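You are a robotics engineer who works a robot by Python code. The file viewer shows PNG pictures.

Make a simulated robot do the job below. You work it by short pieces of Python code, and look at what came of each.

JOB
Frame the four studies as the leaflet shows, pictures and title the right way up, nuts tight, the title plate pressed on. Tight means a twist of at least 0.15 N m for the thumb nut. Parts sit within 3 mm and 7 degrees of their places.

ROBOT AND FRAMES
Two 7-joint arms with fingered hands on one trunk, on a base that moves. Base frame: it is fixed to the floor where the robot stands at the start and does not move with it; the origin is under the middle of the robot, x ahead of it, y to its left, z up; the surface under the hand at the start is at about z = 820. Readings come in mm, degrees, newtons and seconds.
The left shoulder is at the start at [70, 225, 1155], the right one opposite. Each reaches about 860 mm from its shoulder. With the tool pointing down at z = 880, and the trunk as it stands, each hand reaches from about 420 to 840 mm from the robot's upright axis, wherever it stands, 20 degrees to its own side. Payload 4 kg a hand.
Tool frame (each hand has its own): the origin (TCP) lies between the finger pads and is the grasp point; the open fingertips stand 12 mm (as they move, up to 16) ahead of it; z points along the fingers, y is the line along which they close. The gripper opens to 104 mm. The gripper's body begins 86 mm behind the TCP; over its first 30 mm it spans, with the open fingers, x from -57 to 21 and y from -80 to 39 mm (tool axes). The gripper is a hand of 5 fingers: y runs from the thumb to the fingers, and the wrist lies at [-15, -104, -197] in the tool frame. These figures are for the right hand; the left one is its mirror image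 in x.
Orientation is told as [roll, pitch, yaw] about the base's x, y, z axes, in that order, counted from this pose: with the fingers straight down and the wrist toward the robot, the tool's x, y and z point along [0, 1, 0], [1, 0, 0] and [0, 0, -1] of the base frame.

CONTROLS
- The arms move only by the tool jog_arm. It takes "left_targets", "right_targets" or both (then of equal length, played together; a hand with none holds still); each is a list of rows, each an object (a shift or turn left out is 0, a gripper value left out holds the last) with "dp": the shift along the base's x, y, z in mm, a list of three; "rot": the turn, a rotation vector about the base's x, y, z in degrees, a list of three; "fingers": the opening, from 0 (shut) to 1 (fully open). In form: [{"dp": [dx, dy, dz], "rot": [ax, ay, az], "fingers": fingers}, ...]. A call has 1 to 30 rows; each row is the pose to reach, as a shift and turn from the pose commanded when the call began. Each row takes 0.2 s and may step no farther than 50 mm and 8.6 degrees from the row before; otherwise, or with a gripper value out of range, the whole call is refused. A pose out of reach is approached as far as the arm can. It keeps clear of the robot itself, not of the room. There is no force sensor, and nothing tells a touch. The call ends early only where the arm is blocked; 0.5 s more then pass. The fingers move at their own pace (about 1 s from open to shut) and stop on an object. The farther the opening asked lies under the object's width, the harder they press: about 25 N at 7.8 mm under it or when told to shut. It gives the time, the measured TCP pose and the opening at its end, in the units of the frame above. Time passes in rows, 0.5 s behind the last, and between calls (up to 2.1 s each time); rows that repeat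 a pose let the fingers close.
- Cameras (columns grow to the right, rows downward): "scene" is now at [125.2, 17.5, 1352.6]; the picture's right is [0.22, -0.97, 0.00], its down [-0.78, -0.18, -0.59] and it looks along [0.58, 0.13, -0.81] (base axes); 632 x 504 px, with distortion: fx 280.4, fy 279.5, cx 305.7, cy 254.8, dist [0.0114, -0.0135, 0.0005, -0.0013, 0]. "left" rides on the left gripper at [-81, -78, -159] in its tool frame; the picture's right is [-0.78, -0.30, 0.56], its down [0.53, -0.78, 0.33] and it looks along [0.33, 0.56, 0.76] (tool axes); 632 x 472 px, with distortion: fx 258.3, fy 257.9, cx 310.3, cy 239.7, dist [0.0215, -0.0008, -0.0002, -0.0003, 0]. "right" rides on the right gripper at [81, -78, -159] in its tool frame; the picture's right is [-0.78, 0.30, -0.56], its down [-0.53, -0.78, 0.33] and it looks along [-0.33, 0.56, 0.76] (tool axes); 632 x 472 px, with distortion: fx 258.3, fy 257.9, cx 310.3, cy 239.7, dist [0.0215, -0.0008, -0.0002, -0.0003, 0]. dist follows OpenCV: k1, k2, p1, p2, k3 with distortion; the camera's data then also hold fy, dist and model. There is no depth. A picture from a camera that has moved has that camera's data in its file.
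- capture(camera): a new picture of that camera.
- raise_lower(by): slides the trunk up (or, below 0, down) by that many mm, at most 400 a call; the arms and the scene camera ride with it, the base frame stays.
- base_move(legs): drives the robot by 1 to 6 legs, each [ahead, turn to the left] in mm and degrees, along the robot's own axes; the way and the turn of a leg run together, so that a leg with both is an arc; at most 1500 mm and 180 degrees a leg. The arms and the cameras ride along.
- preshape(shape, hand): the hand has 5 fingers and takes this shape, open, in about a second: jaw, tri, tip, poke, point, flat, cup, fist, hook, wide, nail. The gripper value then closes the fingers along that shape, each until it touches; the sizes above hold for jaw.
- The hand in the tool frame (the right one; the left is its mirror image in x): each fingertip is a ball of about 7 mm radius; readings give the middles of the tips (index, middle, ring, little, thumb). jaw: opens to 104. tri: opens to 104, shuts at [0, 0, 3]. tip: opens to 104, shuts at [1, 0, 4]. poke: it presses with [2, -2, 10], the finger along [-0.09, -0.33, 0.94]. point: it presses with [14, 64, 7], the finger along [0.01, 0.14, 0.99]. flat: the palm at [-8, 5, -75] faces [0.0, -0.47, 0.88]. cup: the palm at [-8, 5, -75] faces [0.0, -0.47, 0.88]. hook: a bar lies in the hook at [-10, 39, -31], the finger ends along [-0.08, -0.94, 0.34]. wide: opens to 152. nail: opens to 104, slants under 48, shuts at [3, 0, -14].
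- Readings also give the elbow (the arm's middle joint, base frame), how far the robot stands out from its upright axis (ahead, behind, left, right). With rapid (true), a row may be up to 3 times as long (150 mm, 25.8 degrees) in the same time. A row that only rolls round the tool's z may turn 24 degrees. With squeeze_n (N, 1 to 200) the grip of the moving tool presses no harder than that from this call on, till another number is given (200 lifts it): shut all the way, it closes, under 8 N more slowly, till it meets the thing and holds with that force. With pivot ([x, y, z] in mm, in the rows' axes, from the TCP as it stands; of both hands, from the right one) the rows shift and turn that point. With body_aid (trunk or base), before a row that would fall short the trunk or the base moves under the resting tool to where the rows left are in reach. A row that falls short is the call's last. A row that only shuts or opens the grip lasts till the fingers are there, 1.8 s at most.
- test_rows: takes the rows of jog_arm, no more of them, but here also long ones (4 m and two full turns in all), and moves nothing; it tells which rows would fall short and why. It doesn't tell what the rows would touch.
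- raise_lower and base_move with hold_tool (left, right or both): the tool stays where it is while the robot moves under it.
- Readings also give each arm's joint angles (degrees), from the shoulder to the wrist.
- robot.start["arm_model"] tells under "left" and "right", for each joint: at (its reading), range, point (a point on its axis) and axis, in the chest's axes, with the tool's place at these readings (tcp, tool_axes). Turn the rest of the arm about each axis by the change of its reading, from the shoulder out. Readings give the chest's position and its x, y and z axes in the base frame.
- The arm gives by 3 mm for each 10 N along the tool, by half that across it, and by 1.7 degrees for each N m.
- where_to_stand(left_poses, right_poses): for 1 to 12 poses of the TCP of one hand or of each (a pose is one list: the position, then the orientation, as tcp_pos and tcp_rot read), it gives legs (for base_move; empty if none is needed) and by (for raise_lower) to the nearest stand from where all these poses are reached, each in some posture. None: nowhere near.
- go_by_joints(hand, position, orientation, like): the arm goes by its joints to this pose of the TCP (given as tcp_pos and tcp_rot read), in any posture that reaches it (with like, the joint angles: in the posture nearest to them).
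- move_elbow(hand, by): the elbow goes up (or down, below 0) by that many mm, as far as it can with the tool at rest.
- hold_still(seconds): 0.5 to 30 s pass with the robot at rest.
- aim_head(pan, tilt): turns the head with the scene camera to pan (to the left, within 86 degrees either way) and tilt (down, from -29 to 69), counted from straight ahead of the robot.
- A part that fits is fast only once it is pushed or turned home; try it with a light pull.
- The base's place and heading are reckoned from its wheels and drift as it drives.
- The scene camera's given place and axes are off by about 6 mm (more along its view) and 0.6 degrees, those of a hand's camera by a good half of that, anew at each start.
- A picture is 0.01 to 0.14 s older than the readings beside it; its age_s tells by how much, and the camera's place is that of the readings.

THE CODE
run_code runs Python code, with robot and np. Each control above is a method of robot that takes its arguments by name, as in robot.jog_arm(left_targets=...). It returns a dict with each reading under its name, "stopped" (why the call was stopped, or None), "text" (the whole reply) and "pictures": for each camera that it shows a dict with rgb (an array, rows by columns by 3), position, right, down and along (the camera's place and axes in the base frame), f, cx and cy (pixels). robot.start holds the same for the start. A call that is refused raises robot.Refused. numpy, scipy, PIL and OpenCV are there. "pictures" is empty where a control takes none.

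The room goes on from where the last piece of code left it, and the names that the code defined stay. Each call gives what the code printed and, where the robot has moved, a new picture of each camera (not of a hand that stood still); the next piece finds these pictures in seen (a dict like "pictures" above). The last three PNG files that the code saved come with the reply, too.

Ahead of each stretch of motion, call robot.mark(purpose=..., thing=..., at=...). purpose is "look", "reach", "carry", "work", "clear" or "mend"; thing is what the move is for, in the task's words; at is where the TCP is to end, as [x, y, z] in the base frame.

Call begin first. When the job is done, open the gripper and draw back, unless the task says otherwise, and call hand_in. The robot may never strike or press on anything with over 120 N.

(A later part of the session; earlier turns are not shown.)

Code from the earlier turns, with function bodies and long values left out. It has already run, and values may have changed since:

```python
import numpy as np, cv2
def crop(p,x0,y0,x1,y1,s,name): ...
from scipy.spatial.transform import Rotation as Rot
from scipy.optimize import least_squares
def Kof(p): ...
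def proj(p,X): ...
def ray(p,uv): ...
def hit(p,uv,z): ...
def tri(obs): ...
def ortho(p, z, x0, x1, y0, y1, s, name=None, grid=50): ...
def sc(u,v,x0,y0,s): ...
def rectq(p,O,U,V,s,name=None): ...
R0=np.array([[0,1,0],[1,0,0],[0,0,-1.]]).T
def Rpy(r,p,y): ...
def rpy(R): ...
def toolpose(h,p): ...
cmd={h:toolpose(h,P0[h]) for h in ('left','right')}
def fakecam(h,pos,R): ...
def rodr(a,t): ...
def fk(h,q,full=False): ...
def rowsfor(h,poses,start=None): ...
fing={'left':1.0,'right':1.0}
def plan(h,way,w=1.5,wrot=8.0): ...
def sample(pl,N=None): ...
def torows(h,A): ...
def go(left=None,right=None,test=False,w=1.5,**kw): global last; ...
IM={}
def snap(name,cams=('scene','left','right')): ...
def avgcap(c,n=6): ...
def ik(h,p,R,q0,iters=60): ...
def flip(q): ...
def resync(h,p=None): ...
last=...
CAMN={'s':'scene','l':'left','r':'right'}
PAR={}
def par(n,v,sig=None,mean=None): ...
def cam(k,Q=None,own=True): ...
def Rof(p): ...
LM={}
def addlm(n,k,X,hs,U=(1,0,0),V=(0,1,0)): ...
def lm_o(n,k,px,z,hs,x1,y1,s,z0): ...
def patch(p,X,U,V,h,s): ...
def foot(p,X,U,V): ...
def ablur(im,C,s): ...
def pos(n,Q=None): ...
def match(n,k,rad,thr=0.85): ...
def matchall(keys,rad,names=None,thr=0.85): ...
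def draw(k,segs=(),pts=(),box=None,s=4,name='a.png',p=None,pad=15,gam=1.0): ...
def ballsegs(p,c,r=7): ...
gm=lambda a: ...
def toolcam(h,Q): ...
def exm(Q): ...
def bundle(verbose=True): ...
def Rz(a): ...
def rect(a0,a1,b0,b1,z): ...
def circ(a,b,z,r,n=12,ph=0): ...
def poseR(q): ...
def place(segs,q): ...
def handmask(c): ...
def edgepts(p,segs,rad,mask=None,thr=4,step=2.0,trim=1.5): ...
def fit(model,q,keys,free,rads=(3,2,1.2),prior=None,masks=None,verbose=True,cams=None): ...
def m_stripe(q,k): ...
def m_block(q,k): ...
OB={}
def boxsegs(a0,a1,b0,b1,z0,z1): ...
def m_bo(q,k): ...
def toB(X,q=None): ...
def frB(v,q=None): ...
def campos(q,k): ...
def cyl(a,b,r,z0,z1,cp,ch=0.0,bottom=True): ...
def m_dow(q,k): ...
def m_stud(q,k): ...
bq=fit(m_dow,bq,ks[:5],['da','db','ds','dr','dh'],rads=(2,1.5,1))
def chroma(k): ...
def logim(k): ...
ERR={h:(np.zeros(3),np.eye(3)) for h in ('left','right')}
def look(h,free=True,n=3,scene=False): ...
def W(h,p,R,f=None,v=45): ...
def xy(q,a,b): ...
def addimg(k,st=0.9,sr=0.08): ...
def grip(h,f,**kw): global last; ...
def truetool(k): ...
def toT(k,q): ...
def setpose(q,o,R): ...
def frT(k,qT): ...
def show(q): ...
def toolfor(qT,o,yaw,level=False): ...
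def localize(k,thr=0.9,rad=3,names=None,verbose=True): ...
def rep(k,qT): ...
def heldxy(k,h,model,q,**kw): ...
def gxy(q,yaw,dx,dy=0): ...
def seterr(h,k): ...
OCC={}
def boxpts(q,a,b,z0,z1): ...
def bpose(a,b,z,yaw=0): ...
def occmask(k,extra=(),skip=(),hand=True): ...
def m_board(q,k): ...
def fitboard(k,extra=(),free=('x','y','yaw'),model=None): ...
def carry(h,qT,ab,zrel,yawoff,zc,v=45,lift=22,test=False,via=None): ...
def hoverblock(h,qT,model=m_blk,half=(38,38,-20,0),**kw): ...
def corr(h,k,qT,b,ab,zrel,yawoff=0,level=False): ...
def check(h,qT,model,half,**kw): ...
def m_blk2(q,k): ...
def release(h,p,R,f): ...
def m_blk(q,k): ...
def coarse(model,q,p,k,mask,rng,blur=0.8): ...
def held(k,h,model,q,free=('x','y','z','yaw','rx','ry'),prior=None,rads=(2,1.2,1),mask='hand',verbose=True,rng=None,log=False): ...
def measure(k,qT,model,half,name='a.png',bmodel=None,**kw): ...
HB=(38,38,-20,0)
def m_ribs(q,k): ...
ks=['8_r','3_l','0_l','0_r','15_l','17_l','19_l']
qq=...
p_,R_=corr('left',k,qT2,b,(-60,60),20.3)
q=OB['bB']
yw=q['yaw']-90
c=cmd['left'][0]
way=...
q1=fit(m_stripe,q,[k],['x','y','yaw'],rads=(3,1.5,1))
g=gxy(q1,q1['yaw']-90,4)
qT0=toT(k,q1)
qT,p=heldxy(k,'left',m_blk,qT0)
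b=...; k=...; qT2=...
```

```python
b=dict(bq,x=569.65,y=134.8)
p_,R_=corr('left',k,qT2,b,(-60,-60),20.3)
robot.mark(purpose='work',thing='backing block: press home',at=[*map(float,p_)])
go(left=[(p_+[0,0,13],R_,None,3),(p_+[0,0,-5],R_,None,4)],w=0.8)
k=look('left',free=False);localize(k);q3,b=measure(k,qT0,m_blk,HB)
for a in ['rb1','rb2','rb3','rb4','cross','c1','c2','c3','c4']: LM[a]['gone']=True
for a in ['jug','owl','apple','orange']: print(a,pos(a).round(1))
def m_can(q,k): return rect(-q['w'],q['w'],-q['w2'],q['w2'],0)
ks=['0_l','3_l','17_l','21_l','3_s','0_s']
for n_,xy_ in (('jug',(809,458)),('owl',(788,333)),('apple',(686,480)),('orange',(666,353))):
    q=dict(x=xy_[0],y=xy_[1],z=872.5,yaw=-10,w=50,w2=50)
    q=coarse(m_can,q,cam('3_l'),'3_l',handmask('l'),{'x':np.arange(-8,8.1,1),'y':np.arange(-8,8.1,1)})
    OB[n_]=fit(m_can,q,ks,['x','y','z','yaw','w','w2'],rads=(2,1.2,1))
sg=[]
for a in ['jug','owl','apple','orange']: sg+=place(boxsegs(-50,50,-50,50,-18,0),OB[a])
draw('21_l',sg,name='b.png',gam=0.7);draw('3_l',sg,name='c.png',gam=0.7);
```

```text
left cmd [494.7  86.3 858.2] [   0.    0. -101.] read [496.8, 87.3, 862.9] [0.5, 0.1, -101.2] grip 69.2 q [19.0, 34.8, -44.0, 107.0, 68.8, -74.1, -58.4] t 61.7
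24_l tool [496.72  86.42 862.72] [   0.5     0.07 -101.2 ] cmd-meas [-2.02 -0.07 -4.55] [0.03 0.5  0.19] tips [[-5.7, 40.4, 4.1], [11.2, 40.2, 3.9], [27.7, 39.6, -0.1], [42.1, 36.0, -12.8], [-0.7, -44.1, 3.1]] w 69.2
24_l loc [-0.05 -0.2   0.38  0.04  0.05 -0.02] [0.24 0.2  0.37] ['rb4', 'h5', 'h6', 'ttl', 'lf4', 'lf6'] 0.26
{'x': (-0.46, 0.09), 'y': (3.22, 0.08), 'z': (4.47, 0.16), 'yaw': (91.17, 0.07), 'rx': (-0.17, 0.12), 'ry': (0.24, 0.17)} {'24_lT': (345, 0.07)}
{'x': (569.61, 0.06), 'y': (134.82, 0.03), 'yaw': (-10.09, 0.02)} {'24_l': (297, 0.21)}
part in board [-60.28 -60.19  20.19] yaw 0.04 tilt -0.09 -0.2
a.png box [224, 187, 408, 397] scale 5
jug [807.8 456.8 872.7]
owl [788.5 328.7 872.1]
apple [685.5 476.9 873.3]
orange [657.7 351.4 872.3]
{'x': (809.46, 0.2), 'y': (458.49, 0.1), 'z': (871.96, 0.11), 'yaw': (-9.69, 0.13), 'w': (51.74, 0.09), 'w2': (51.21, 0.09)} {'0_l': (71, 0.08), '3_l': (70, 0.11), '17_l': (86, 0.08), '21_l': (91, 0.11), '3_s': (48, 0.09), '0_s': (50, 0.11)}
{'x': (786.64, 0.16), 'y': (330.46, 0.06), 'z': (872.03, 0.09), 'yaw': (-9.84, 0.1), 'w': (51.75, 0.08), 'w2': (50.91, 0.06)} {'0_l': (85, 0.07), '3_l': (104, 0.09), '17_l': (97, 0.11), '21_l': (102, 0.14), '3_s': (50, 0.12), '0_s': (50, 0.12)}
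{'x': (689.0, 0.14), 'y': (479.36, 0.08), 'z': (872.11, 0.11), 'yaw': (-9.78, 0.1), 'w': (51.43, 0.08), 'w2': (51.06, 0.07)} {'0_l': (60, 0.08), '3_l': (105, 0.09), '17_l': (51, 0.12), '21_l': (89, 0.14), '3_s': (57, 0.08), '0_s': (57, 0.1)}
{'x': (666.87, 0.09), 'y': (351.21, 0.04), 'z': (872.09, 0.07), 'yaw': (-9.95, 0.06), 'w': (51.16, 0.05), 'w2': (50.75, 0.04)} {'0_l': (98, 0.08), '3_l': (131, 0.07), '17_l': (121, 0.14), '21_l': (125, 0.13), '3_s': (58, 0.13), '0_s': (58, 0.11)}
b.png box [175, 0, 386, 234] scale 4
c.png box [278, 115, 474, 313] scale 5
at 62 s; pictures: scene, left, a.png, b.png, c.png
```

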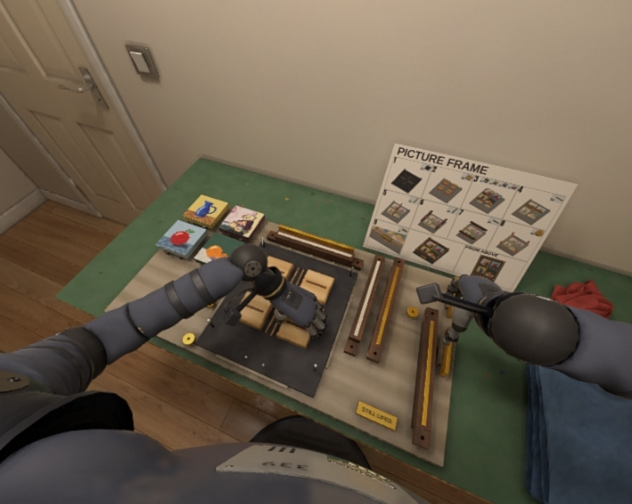

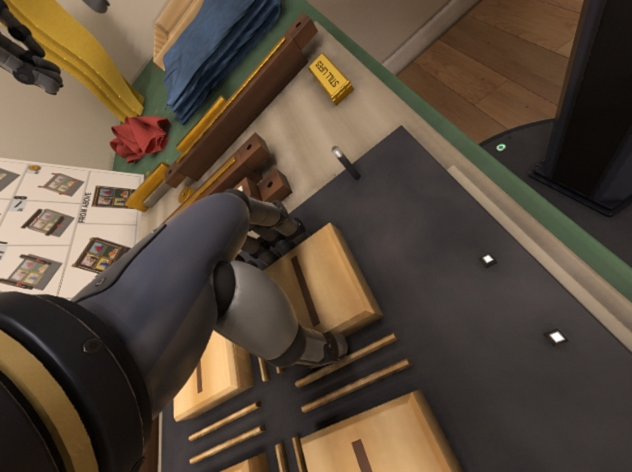

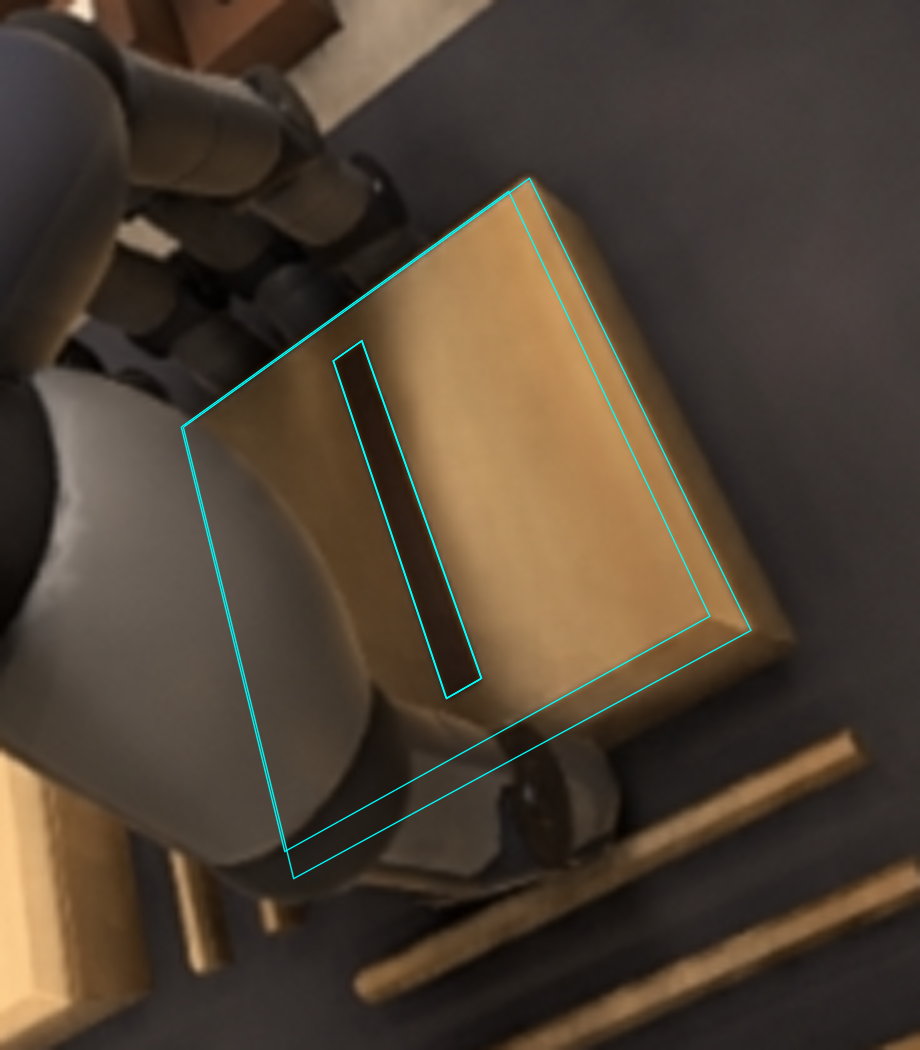

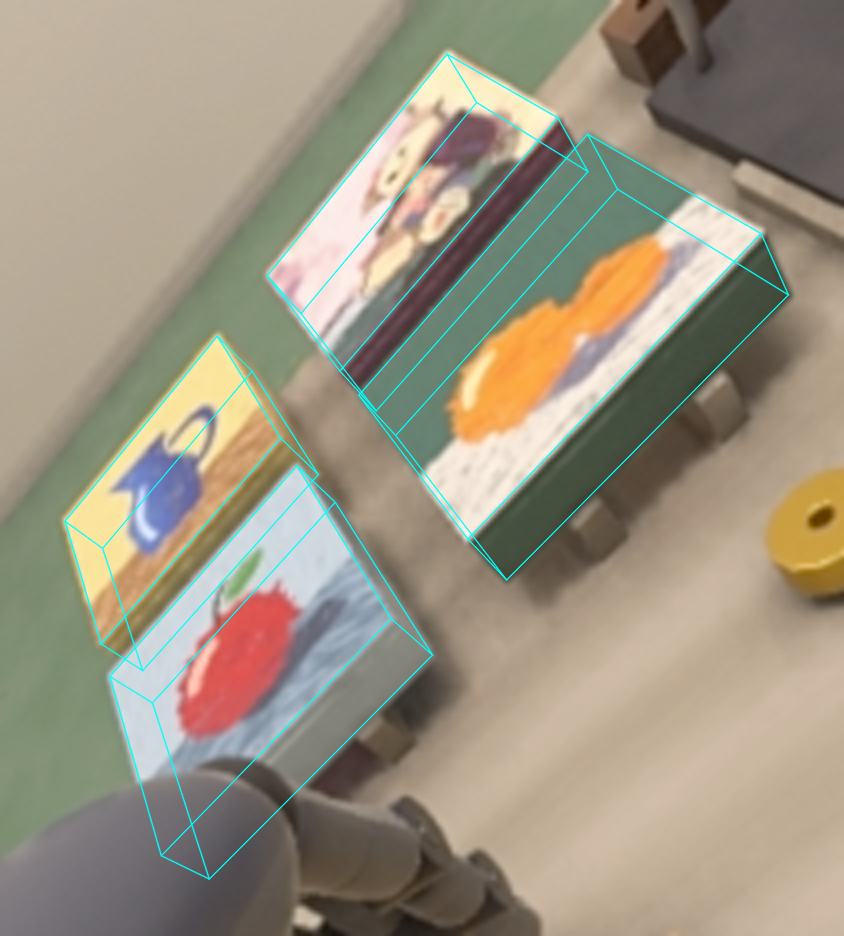

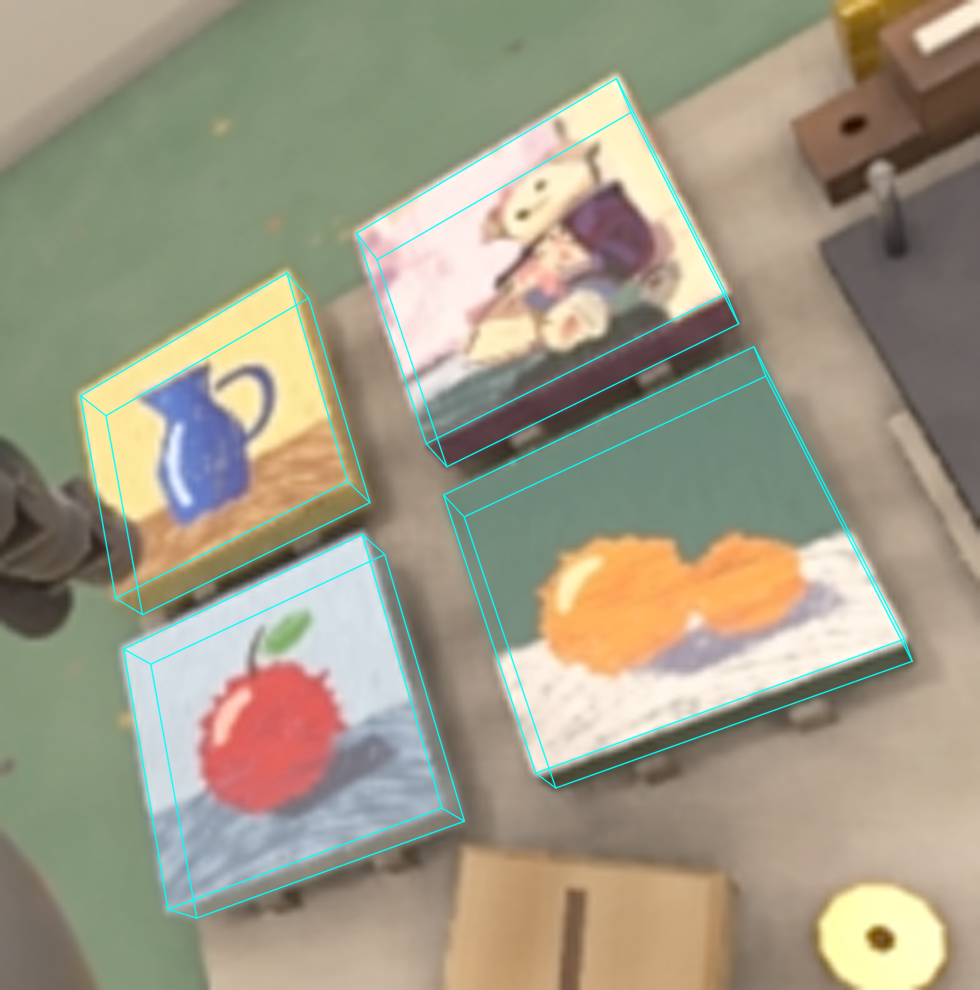

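```python
OCC['bBR']=boxpts(bpose(-60,-60,20),38,38,-20,0)
robot.mark(purpose='clear',thing='backing block (near right)',at=[*map(float,p_[:2]),910])
release('left',p_+[0,0,-0.5],R_,0.77)
ERR['left']=(np.array([-1.3,-1.0,0.5]),np.eye(3))
q=OB['orange'];yw=q['yaw']-90;g=gxy(q,yw,4);c=cmd['left'][0]
robot.mark(purpose='reach',thing='study of the oranges',at=[*map(float,g),868])
way=[(np.array([c[0],c[1],900]),cmd['left'][1],None,20),W('left',[c[0]+15,c[1]+25,935],yw,0.9,40),W('left',[g[0]-10,g[1]-15,940],yw,1,45),W('left',[*g,930],yw,1,28)]
go(left=way)
r=robot.preshape(shape='wide',hand='left');last=r;fing['left']=1.0;print(r['left_grip_width'],r['left_fingertips'])
go(left=[W('left',[*g,895],yw,0.74,12)])
k=look('left');localize(k)
for a in OB:
    if a in ('jug','owl','apple','orange'): OB[a].update(w=51.1,w2=51.1)
q1=fit(m_can,OB['orange'],[k],['x','y','yaw'],rads=(3,1.5,1))
draw(k,place(m_can(q1,k),q1),name='a.png',pad=40);
```

```text
left cmd [494.7  86.3 862.7] [   0.    0. -101.] read [496.7, 87.3, 863.4] [0.4, 0.1, -101.2] grip 69.2 q [19.0, 34.8, -44.0, 107.2, 68.8, -74.3, -58.2] t 62.4
left grip 79.4 [[-6.8, 45.0, 3.7], [11.1, 45.3, 3.8], [27.7, 45.3, -0.6], [42.0, 42.4, -13.3], [-0.2, -45.7, 3.7]] [495.9, 85.1, 863.7] None t 63.7
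left cmd [661.6 350.9 930.5] [  0.    0.  -99.9] read [662.4, 353.9, 930.4] [0.1, 0.1, -100.3] grip 99.8 q [43.6, 42.9, -32.8, 60.3, 88.5, -96.1, -97.5] t 66.6
150.2 [[-6.1, 82.5, -12.5], [10.7, 82.1, -11.8], [27.6, 81.7, -15.0], [45.3, 74.1, -34.9], [-0.8, -83.2, -13.7]]
left cmd [661.6 350.9 895.5] [  0.    0.  -99.9] read [663.4, 351.0, 895.0] [0.1, 0.2, -100.2] grip 115.1 q [42.6, 40.6, -33.6, 55.6, 86.9, -93.4, -101.5] t 69.0
25_l tool [663.06 351.44 895.8 ] [  -0.01    0.14 -100.29] cmd-meas [-1.42 -0.54 -0.3 ] [-0.14  0.02  0.34] tips [[-6.0, 60.8, 2.0], [10.8, 61.5, 1.3], [26.7, 63.9, -2.5], [42.9, 60.8, -22.6], [-0.5, -61.5, -0.4]] w 115.1
25_l loc [ 0.14  0.38 -0.36  0.08 -0.03  0.01] [0.27 0.16 0.32] ['orange', 'n1', 'n2', 'lf0', 'lf1', 'lf2', 'lf3', 'lf4', 'lf5', 'lf9', 'sTR', 'sTL'] 0.11
{'x': (666.98, 0.05), 'y': (350.91, 0.07), 'yaw': (-9.83, 0.08)} {'25_l': (99, 0.26)}
a.png box [224, 172, 452, 424] scale 4
at 69 s; pictures: scene, left, a.png
```

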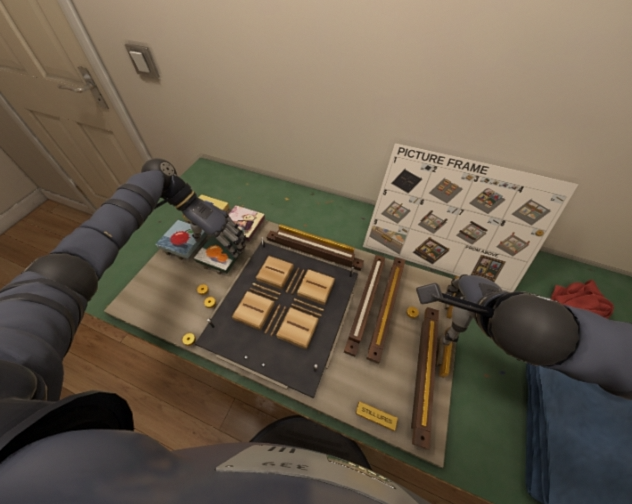

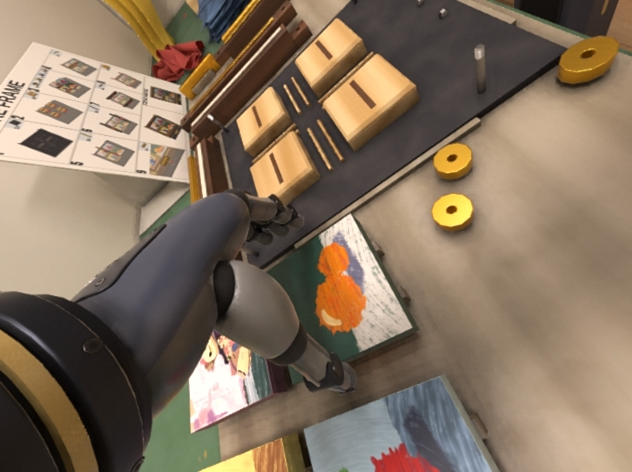

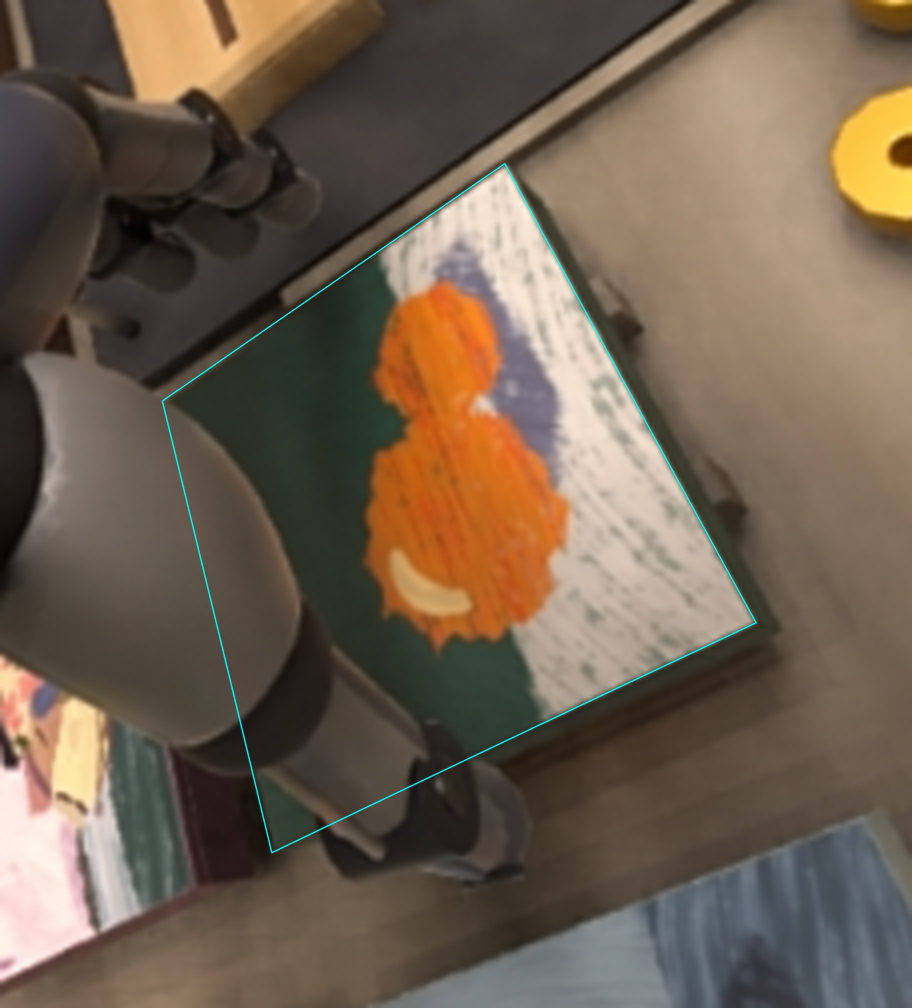

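```python
seterr('left',k);g=gxy(q1,q1['yaw']-90,4)
go(left=[W('left',[*g,882],q1['yaw']-90,None,10),W('left',[*g,865.6],q1['yaw']-90,None,10)],w=1)
print(last['left_fingertips'])
grip('left',0)
k=look('left',free=False);LM['orange']['gone']=True;localize(k)
qT0=toT(k,q1);print(show(qT0))
qT,p=heldxy(k,'left',m_can,qT0)
draw(k,place(boxsegs(-51.1,51.1,-51.1,51.1,-18,0),qT),p=p,name='a.png',pad=20,gam=0.7);
```

```text
left cmd [661.4 350.5 865.8] [ -0.   -0.2 -99.5] read [663.6, 351.5, 865.1] [0.3, -0.3, -99.7] grip 110.1 q [41.8, 38.4, -33.8, 50.4, 86.0, -90.9, -105.5] t 70.2
[[-6.2, 63.1, 1.0], [11.4, 63.5, 1.5], [26.7, 63.9, -2.5], [42.9, 60.8, -22.6], [0.4, -63.5, -0.5]]
left grip 101.7 [[-6.1, 57.3, 3.1], [10.2, 53.9, 3.7], [27.7, 53.1, 0.4], [42.8, 54.6, -18.3], [-0.3, -61.3, 0.0]] [662.2, 350.8, 865.6] None t 71.1
26_l tool [662.52 350.97 866.01] [  0.27  -0.38 -99.68] cmd-meas [-1.14 -0.52 -0.26] [0.2  0.25 0.18] tips [[-6.1, 57.3, 3.1], [10.2, 53.9, 3.7], [27.7, 53.1, 0.4], [42.8, 54.6, -18.3], [-0.3, -61.3, 0.0]] w 101.7
26_l loc [-0.03  0.16 -0.14  0.05 -0.03 -0.02] [0.24 0.21 0.36] ['n1', 'w2', 'h5', 'lf0', 'lf1', 'lf2', 'lf3', 'lf4', 'lf5', 'lf6', 'lf7', 'lf9', 'sTR', 'sTL'] 0.15
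{'x': -0.38, 'y': 4.46, 'z': 6.23, 'yaw': 89.88, 'rx': 0.33, 'ry': 0.3}
{'x': (-1.31, 0.1), 'y': (4.78, 0.08), 'z': (5.63, 0.17), 'yaw': (89.74, 0.08), 'rx': (1.26, 0.18), 'ry': (0.15, 0.18)} {'26_lT': (83, 0.09)}
a.png box [223, 180, 427, 411] scale 4
at 71 s; pictures: scene, left, a.png
```

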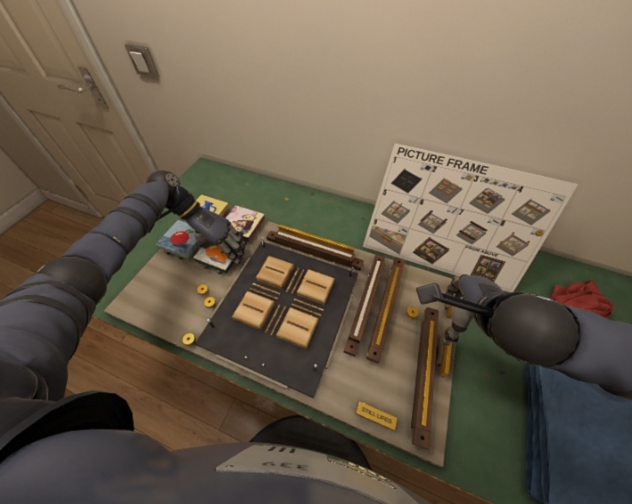

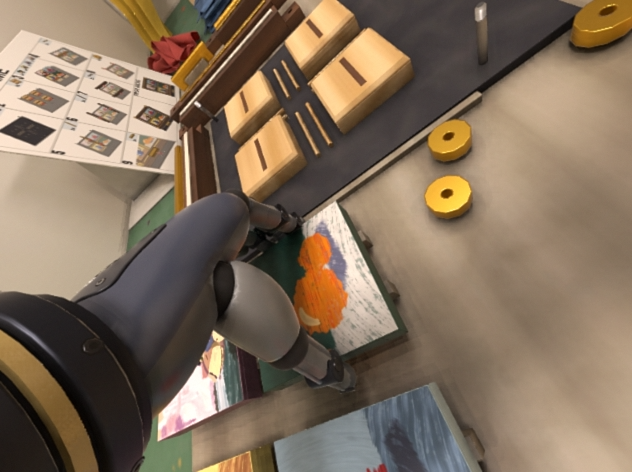

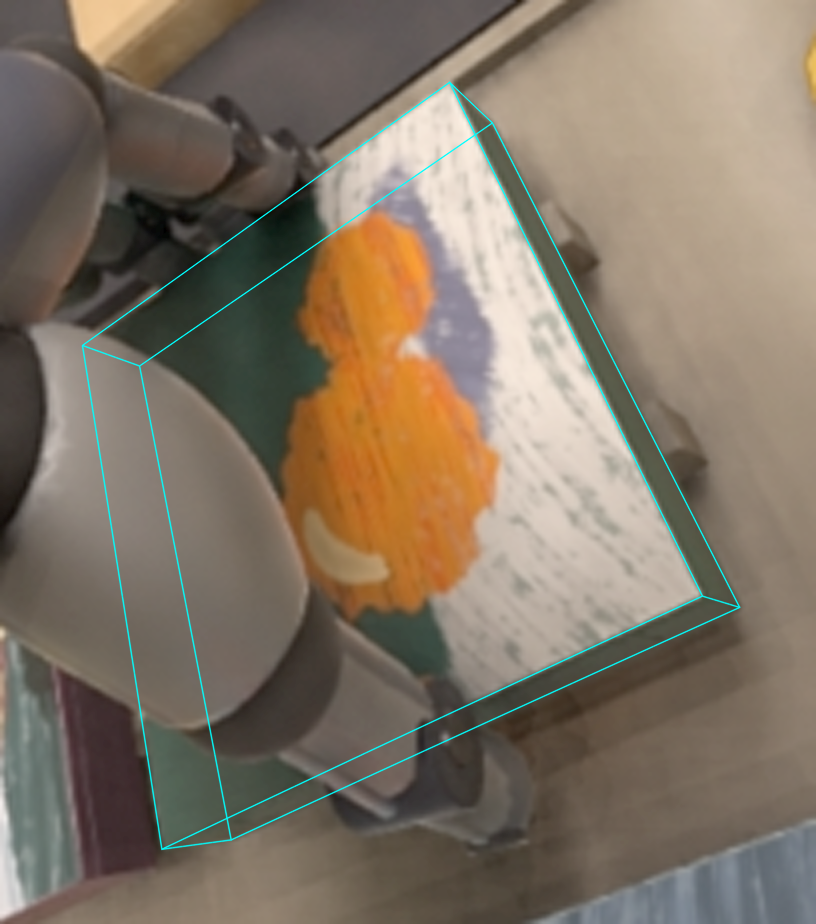

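```python
def tcamT(k):
    h=CAMN[k[-1]];p=toolcam(h,PAR);p['rgb']=IM[k]['rgb'];p['position']=R0@p['position'];p['_R']=R0@p['_R'];return p
def texfit(pr,qr,p,q,pts,hs=9,rad=6,mref=None,mask=None,prior=None,free=('x','y','z','yaw','rx','ry'),thr=0.85):
    s=2.5;q=dict(q)
    for it in range(3):
        ob=[];Rr_,Rq=poseR(qr),poseR(q);tr=np.array([qr[a] for a in 'xyz']);tq=np.array([q[a] for a in 'xyz'])
        for a in pts:
            a=np.array([*a,0.][:3]);Xr=Rr_@a+tr;Xq=Rq@a+tq;bad=False
            for pp,X,R,m in ((pr,Xr,Rr_,mref),(p,Xq,Rq,mask)):
                u=proj(pp,X+np.array([[i*hs,j*hs,0] for i in(-1,0,1) for j in(-1,0,1)])@R.T);H,W_=pp['rgb'].shape[:2]
                if u.min()<2 or u[:,0].max()>W_-3 or u[:,1].max()>H-3 or (m is not None and m[u[:,1].astype(int),u[:,0].astype(int)].any()): bad=True
            if bad: continue
            A,_=patch(pr,Xr,Rr_[:,0],Rr_[:,1],hs+2,s);B,_=patch(p,Xq,Rq[:,0],Rq[:,1],hs+rad+2,s)
            A=ablur(A,foot(p,Xq,Rq[:,0],Rq[:,1]),s)[5:-5,5:-5];B=ablur(B,foot(pr,Xr,Rr_[:,0],Rr_[:,1]),s)[5:-5,5:-5]
            if A.std((0,1)).max()<5: continue
            res=cv2.matchTemplate(B,A,cv2.TM_CCOEFF_NORMED);i,j=np.unravel_index(res.argmax(),res.shape)
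            if res[i,j]<thr or not(0<i<res.shape[0]-1 and 0<j<res.shape[1]-1): continue
            w=res[i-1:i+2,j-1:j+2].astype(float);gr=np.array([w[2,1]-w[0,1],w[1,2]-w[1,0]])/2
            Hh=np.array([[w[2,1]+w[0,1]-2*w[1,1],(w[2,2]+w[0,0]-w[0,2]-w[2,0])/4],[0,w[1,2]+w[1,0]-2*w[1,1]]]);Hh[1,0]=Hh[0,1]
            ev,V=np.linalg.eigh(-Hh)
            if ev[0]<=0: continue
            o=(np.array([i,j])+np.clip(-np.linalg.solve(Hh,gr),-1,1)-(res.shape[0]-1)/2)/s
            ob.append((a,Xq+Rq[:,:2]@o,np.diag(np.sqrt(ev/ev[1]))@V.T))
        if len(ob)<3: print('few patches',len(ob));return q
        Aa=np.array([o[0] for o in ob]);D=np.array([o[1] for o in ob])-p['position'];Wm=np.array([o[2] for o in ob])
        def rs(x):
            qq=dict(q);qq.update(zip(free,x));R=poseR(qq);t=np.array([qq[a] for a in 'xyz'])
            Y=p['position']+D*(((Aa@R.T+t-p['position'])@R[:,2])/(D@R[:,2]))[:,None]
            e=np.einsum('nij,nj->ni',Wm,((Y-t)@R-Aa)[:,:2]).ravel()/0.12
            return np.r_[np.sign(e)*np.sqrt(4*np.log1p(e*e/4)),[(qq[a]-m)/s_ for a,(m,s_) in (prior or {}).items()]]
        so=least_squares(rs,[q[a] for a in free]);q.update(zip(free,map(float,so.x)));rad=2
    print('tex',len(ob),{a:(round(q[a],2),float(round(s_,2))) for a,s_ in zip(free,np.sqrt(np.diag(np.linalg.pinv(so.jac.T@so.jac))))},'res',np.median(np.abs(so.fun)).round(2))
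    return q
GP=[(a,b) for a in np.arange(-40,41,10) for b in np.arange(-40,41,10)]
mL=cv2.dilate(handmask('l'),np.ones((7,7),np.uint8))
REF={'orange':('25_l',dict(q1,rx=0,ry=0))}
def canT(n_,k,q):
    kr,qr=REF[n_];return texfit(cam(kr),qr,tcamT(k),q,GP,mref=mL,mask=mL,prior={'z':(q['z'],2),'rx':(q['rx'],2),'ry':(q['ry'],2)})
qa=canT('orange',k,qT0)
robot.mark(purpose='carry',thing='study of the oranges to the near right block',at=[*map(float,frB([-64,-60,20]))])
c=cmd['left'][0];go(left=[(c+[0,0,14],None,None,7)],w=1)
k=look('left');localize(k);qb=canT('orange',k,qa);print(show(frT(k,qb)))
```

```text
tex 22 {'x': (-1.45, 0.28), 'y': (4.64, 0.19), 'z': (5.9, 0.43), 'yaw': (89.86, 0.13), 'rx': (1.28, 0.34), 'ry': (0.81, 0.35)} res 0.23
left cmd [661.4 350.5 879.8] [ -0.   -0.2 -99.5] read [661.8, 350.8, 879.4] [0.2, -0.1, -99.6] grip 100.9 q [41.7, 39.6, -33.2, 53.5, 86.4, -92.1, -103.2] t 72.2
27_l tool [662.19 351.92 880.14] [  0.25  -0.21 -99.71] cmd-meas [-0.81 -1.47 -0.39] [0.03 0.25 0.21] tips [[-5.8, 55.8, 4.2], [10.2, 53.9, 3.7], [27.7, 54.4, -0.1], [42.5, 50.3, -15.6], [-0.1, -61.4, 0.7]] w 100.9
27_l loc [ 0.21 -0.66 -0.21  0.04 -0.06 -0.02] [0.25 0.18 0.36] ['n1', 'n2', 'h3', 'h4', 'w2', 'w3', 'h5', 'lf0', 'lf1', 'lf2', 'lf3', 'lf4', 'lf5', 'lf6', 'lf7', 'lf9', 'sTR', 'sTL'] 0.17
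tex 22 {'x': (-1.27, 0.28), 'y': (4.47, 0.18), 'z': (4.23, 0.44), 'yaw': (90.02, 0.11), 'rx': (1.16, 0.37), 'ry': (-2.98, 0.4)} res 0.28
{'x': 667.13, 'y': 351.85, 'z': 884.19, 'yaw': -9.7, 'rx': 0.99, 'ry': -3.28}
at 72 s; pictures: scene, left
```

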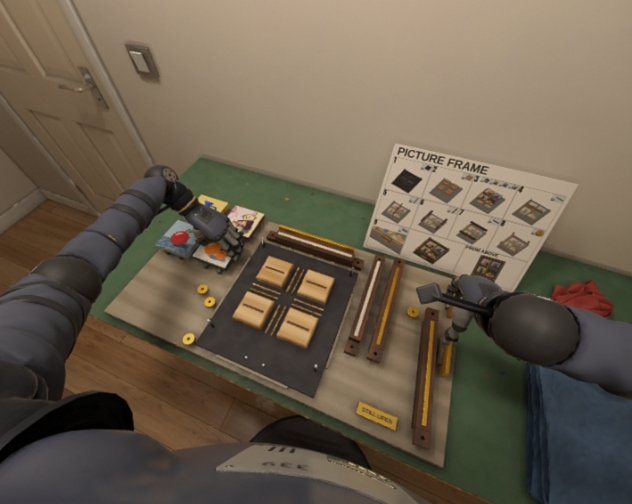

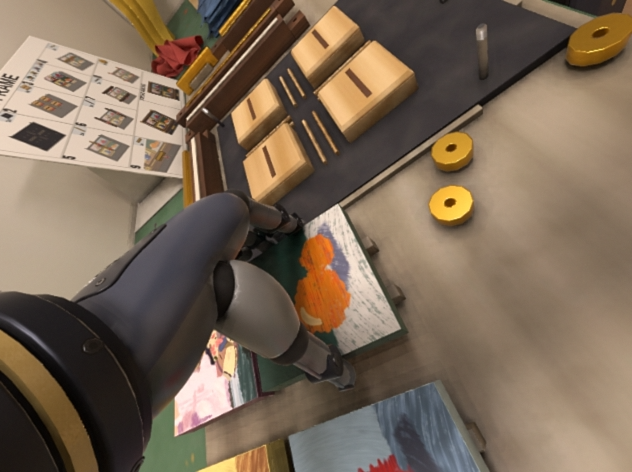

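```python
def carry(h,qT,ab,zrel,yawoff,zc,v=45,lift=22,test=False,via=None,level=False):
    t,R=toolfor(qT,frB([*ab,zrel]),bq['yaw']+yawoff,level);c,Rc=cmd[h][0]-ERR[h][0],ERR[h][1].T@cmd[h][1]
    d=np.r_[t[:2]-c[:2],0];Ld=np.linalg.norm(d);d/=Ld;rv=Rot.from_matrix(R@Rc.T).as_rotvec()
    Ri=lambda s:Rot.from_rotvec(rv*s).as_matrix()@Rc
    way=[W(h,[c[0],c[1],max(zc-15,c[2]+3)],Rc,None,lift),W(h,[*(c+d*25)[:2],zc],Ri(0.08),None,min(v,35))]
    if via is not None: way+=[W(h,via,Ri(0.5),None,v)]
    way+=[W(h,[*(t-d*20)[:2],zc],Ri(0.95),None,v),W(h,[t[0],t[1],max(zc-15,t[2]+5)],R,None,min(v,25)),W(h,t,R,None,15)]
    return go(**{h:way},test=test)
for nm,ab in (('sBL',(-60,60)),('sBR',(-60,-60))): addlm(nm,'25_l',frB([*ab,20.3]),27)
matchall(['25_l','26_l','27_l'],3,['sBL','sBR'],0.9)
ERR['left']=(np.array([-1.5,-0.7,0]),np.eye(3))
carry('left',qb,(-60,-60),46,0,912,v=35,level=True)
k=look('left');LM['sBR']['gone']=True;localize(k);qc=canT('orange',k,qb)
def inboard(k,q2,half,bmodel=None,fb=True):
    qw=frT(k,q2);b=fitboard(k,[boxpts(qw,*half)],model=bmodel) if fb else bq
    print('part in board',toB([qw[a] for a in 'xyz'],b).round(2),'yaw',round(qw['yaw']-b['yaw'],2),'tilt',round(qw['rx'],2),round(qw['ry'],2),'| by landmarks',toB([qw[a] for a in 'xyz']).round(2));return b
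HC=(52,52,-18,0)
b=inboard(k,qc,HC)
draw(k,place(boxsegs(-51.1,51.1,-51.1,51.1,-18,0),qc),p=tcamT(k),name='a.png',pad=30,gam=0.7);
```

```text
left cmd [494.   84.7 889.3] [  -3.    -1.2 -100. ] read [496.3, 85.5, 888.7] [-2.7, -1.0, -100.0] grip 17.1 q [21.0, 34.8, -42.6, 108.6, 72.1, -78.2, -53.9] t 75.3
28_l tool [495.39  86.48 889.65] [ -2.88  -1.03 -99.92] cmd-meas [-1.4  -1.78 -0.31] [-0.11  0.12 -0.05] tips [[-5.7, 12.3, 4.5], [11.6, 11.5, 3.7], [27.6, 23.7, 0.1], [42.0, 42.8, -13.0], [0.4, -20.0, 2.4]] w 17.1
28_l loc [ 0.04 -0.43 -0.99  0.07 -0.01 -0.07] [0.32 0.38 0.43] ['h5', 'h6', 'w5', 'ttl', 'lf3', 'lf4', 'lf7'] 0.17
few patches 0
{'x': (568.62, 0.06), 'y': (135.21, 0.03), 'yaw': (-9.78, 0.02)} {'28_l': (260, 0.25)}
part in board [-59.17 -59.46  45.24] yaw -0.18 tilt 0.2 -0.1 | by landmarks [-60.26 -59.28  45.24]
a.png box [211, 172, 438, 422] scale 4
at 76 s; pictures: scene, left, a.png
```

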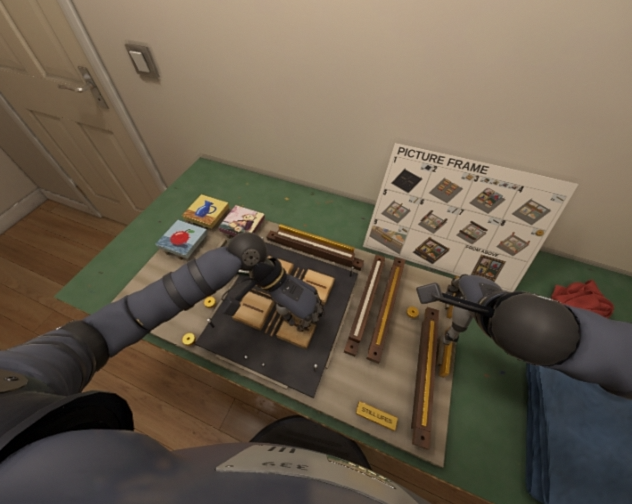

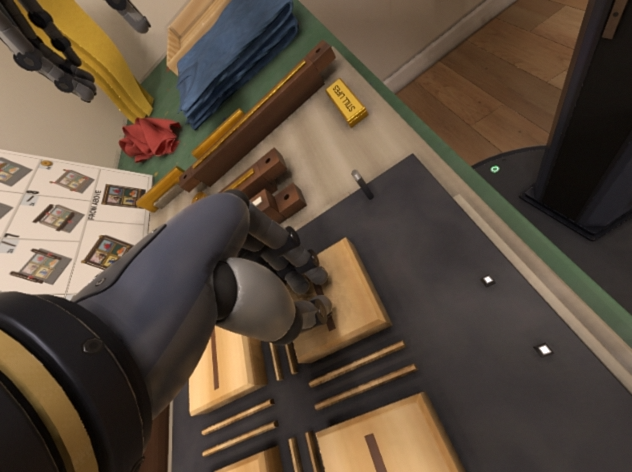

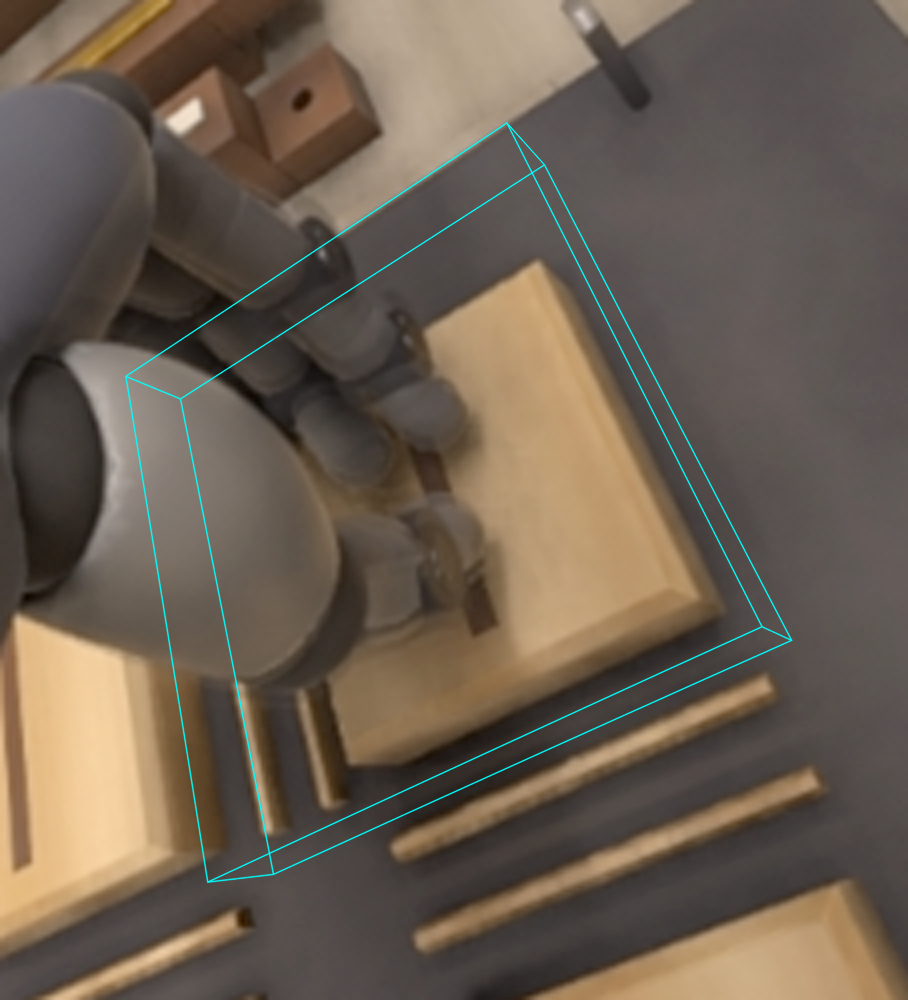

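```python
LM['sBR']['gone']=False
robot.mark(purpose='mend',thing='study of the oranges (slipped out)',at=[560,400,990])
ERR['left']=(np.zeros(3),np.eye(3))
c=cmd['left'][0]
go(left=[W('left',[c[0],c[1],930],-98,0.2,30),W('left',[530,260,985],-55,0.6,45),W('left',[560,400,990],-15,0.8,45)])
k=look('left',scene=True);localize(k)
ortho(cam(k),872,480,880,140,560,2.5,'a.png');
```

```text
left cmd [560. 400. 990.] [  0.   0. -15.] read [560.1, 402.1, 988.8] [0.1, 0.2, -15.1] grip 117.6 q [-22.4, 63.3, 17.3, 118.1, 63.0, -58.5, 3.1] t 79.0
29_l tool [560.66 403.22 988.01] [  0.08   0.3  -15.05] cmd-meas [-0.66 -3.22  1.99] [-0.16 -0.27  0.05] tips [[-5.7, 66.1, -0.8], [10.7, 67.6, -1.1], [27.8, 68.3, -5.1], [43.2, 65.7, -25.4], [-0.6, -67.7, -3.5]] w 117.6
29_l loc [-0.87 -0.77  0.43 -0.04  0.01 -0.06] [0.34 0.37 0.32] ['owl', 'n1', 'n2', 'n3', 'h1', 'w1', 'sTL'] 0.07
at 79 s; pictures: scene, left, a.png
```

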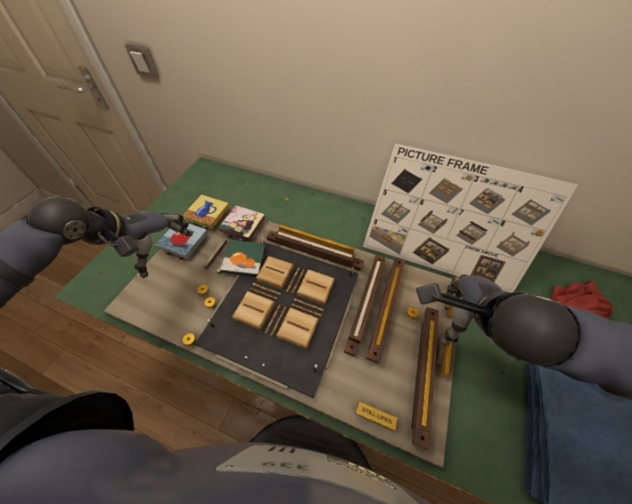

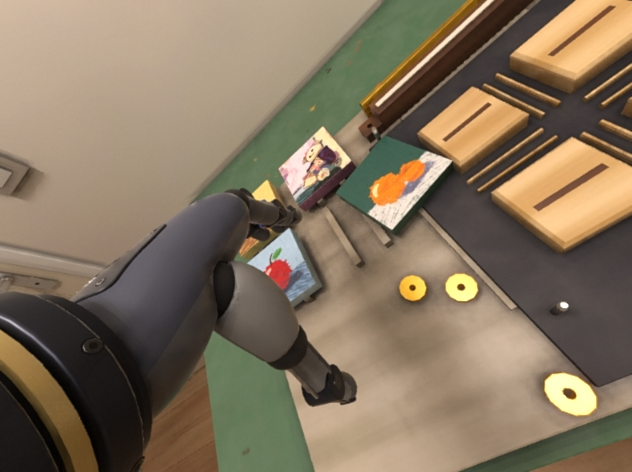

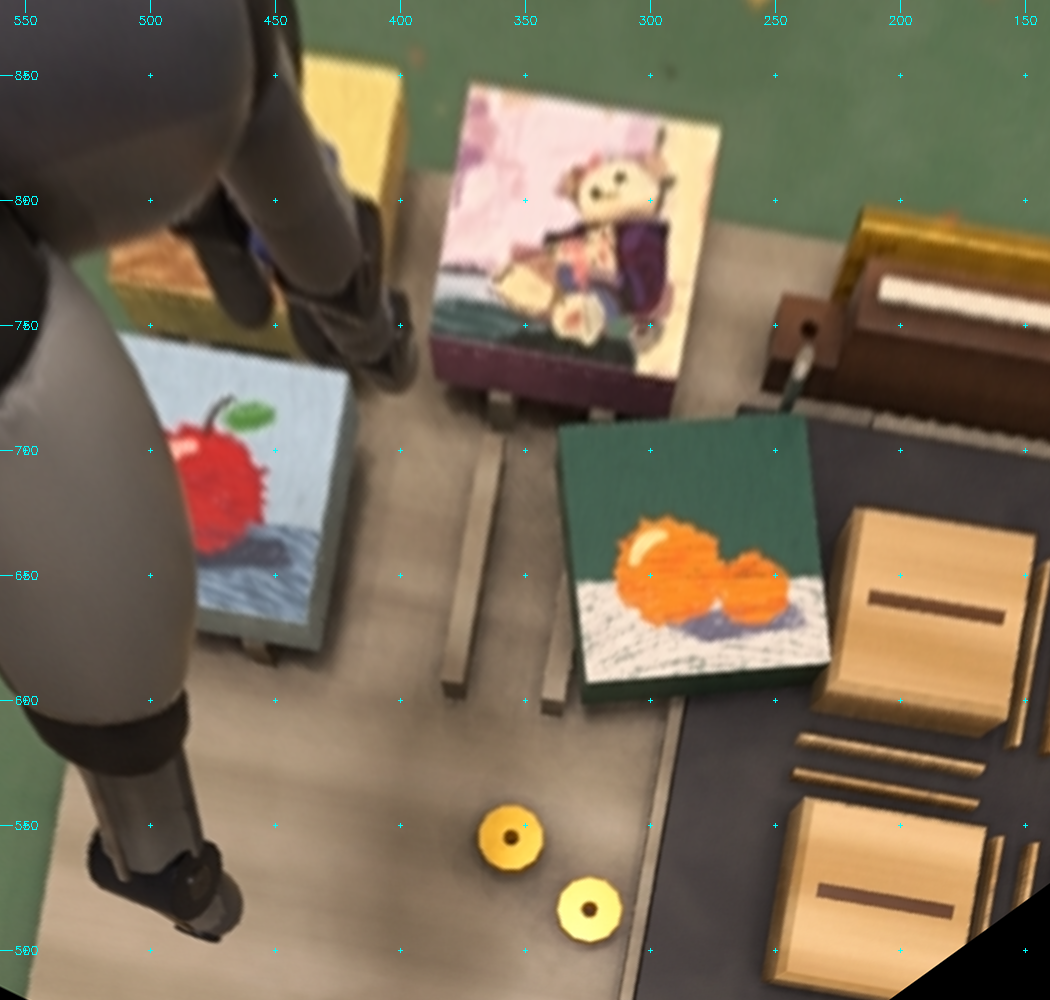

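```python
k29=k
q=dict(x=662,y=283,z=868,yaw=5,rx=0,ry=0,w=51.1,w2=51.1)
mcan=lambda q,k:rect(-51.1,51.1,-51.1,51.1,0)
q=coarse(mcan,q,cam(k),k,handmask('l'),{'x':np.arange(-8,8.1,2),'y':np.arange(-8,8.1,2),'yaw':np.arange(-3,3.1,1.5),'z':[-4,0,4]})
q=fit(mcan,q,[k,'29_s'],['x','y','z','yaw','rx','ry'],rads=(3,2,1.2,1))
q=texfit(cam('25_l'),REF['orange'][1],cam(k),q,GP,mref=mL,mask=mL,prior={'z':(q['z'],1)})
qF=fit(mcan,q,[k,'29_s'],['x','y','z','yaw','rx','ry'],rads=(1.2,1))
print(boxpts(qF,51,51,-18,0).round(1))
draw(k,place(boxsegs(-51.1,51.1,-51.1,51.1,-18,0),qF),name='a.png',pad=30,gam=0.7)
def tipsdraw(kc,kh,h,tips,name,pad=45):
    t,R=toolpose(h,IM[kh]);sg=[]
    for f in tips:
        X=t+R@f;sg+=ballsegs(cam(kc),X)
    for i in (0,4): X=t+R@tips[i];sg+=[(X,X+R@[0,0,-50])]
    draw(kc,sg,name=name,gam=0.6,pad=pad);print('view dir in tool',(R.T@(t-cam(kc)['position'])).round())
tipsdraw('0_s','0_l','left',robot.start['left_fingertips'],'b.png',25)
tipsdraw('29_s','29_l','left',last['left_fingertips'],'c.png',25)
```

```text
{'x': (660.18, 0.32), 'y': (283.5, 0.12), 'z': (873.99, 0.46), 'yaw': (5.94, 0.13), 'rx': (2.68, 0.24), 'ry': (0.59, 0.16)} {'29_l': (142, 0.11), '29_s': (34, 0.22)}
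tex 31 {'x': (663.2, 0.32), 'y': (280.8, 0.15), 'z': (870.72, 0.47), 'yaw': (6.87, 0.13), 'rx': (4.55, 0.22), 'ry': (-1.72, 0.2)} res 0.73
{'x': (664.17, 0.23), 'y': (280.41, 0.09), 'z': (868.26, 0.33), 'yaw': (6.59, 0.11), 'rx': (4.09, 0.2), 'ry': (-1.02, 0.15)} {'29_l': (142, 0.08), '29_s': (59, 0.11)}
[[709.1 338.1 854.9]
 [708.9 336.8 872.8]
 [720.9 237.  847.6]
 [720.7 235.7 865.5]
 [607.8 326.4 853. ]
 [607.6 325.1 871. ]
 [619.6 225.3 845.8]
 [619.4 224.  863.7]]
a.png box [304, 104, 483, 265] scale 6
b.png box [19, 88, 149, 214] scale 8
view dir in tool [418. 305. 275.]
c.png box [106, 191, 216, 301] scale 10
view dir in tool [456. 194. 514.]
at 79 s; pictures: a.png, b.png, c.png
```

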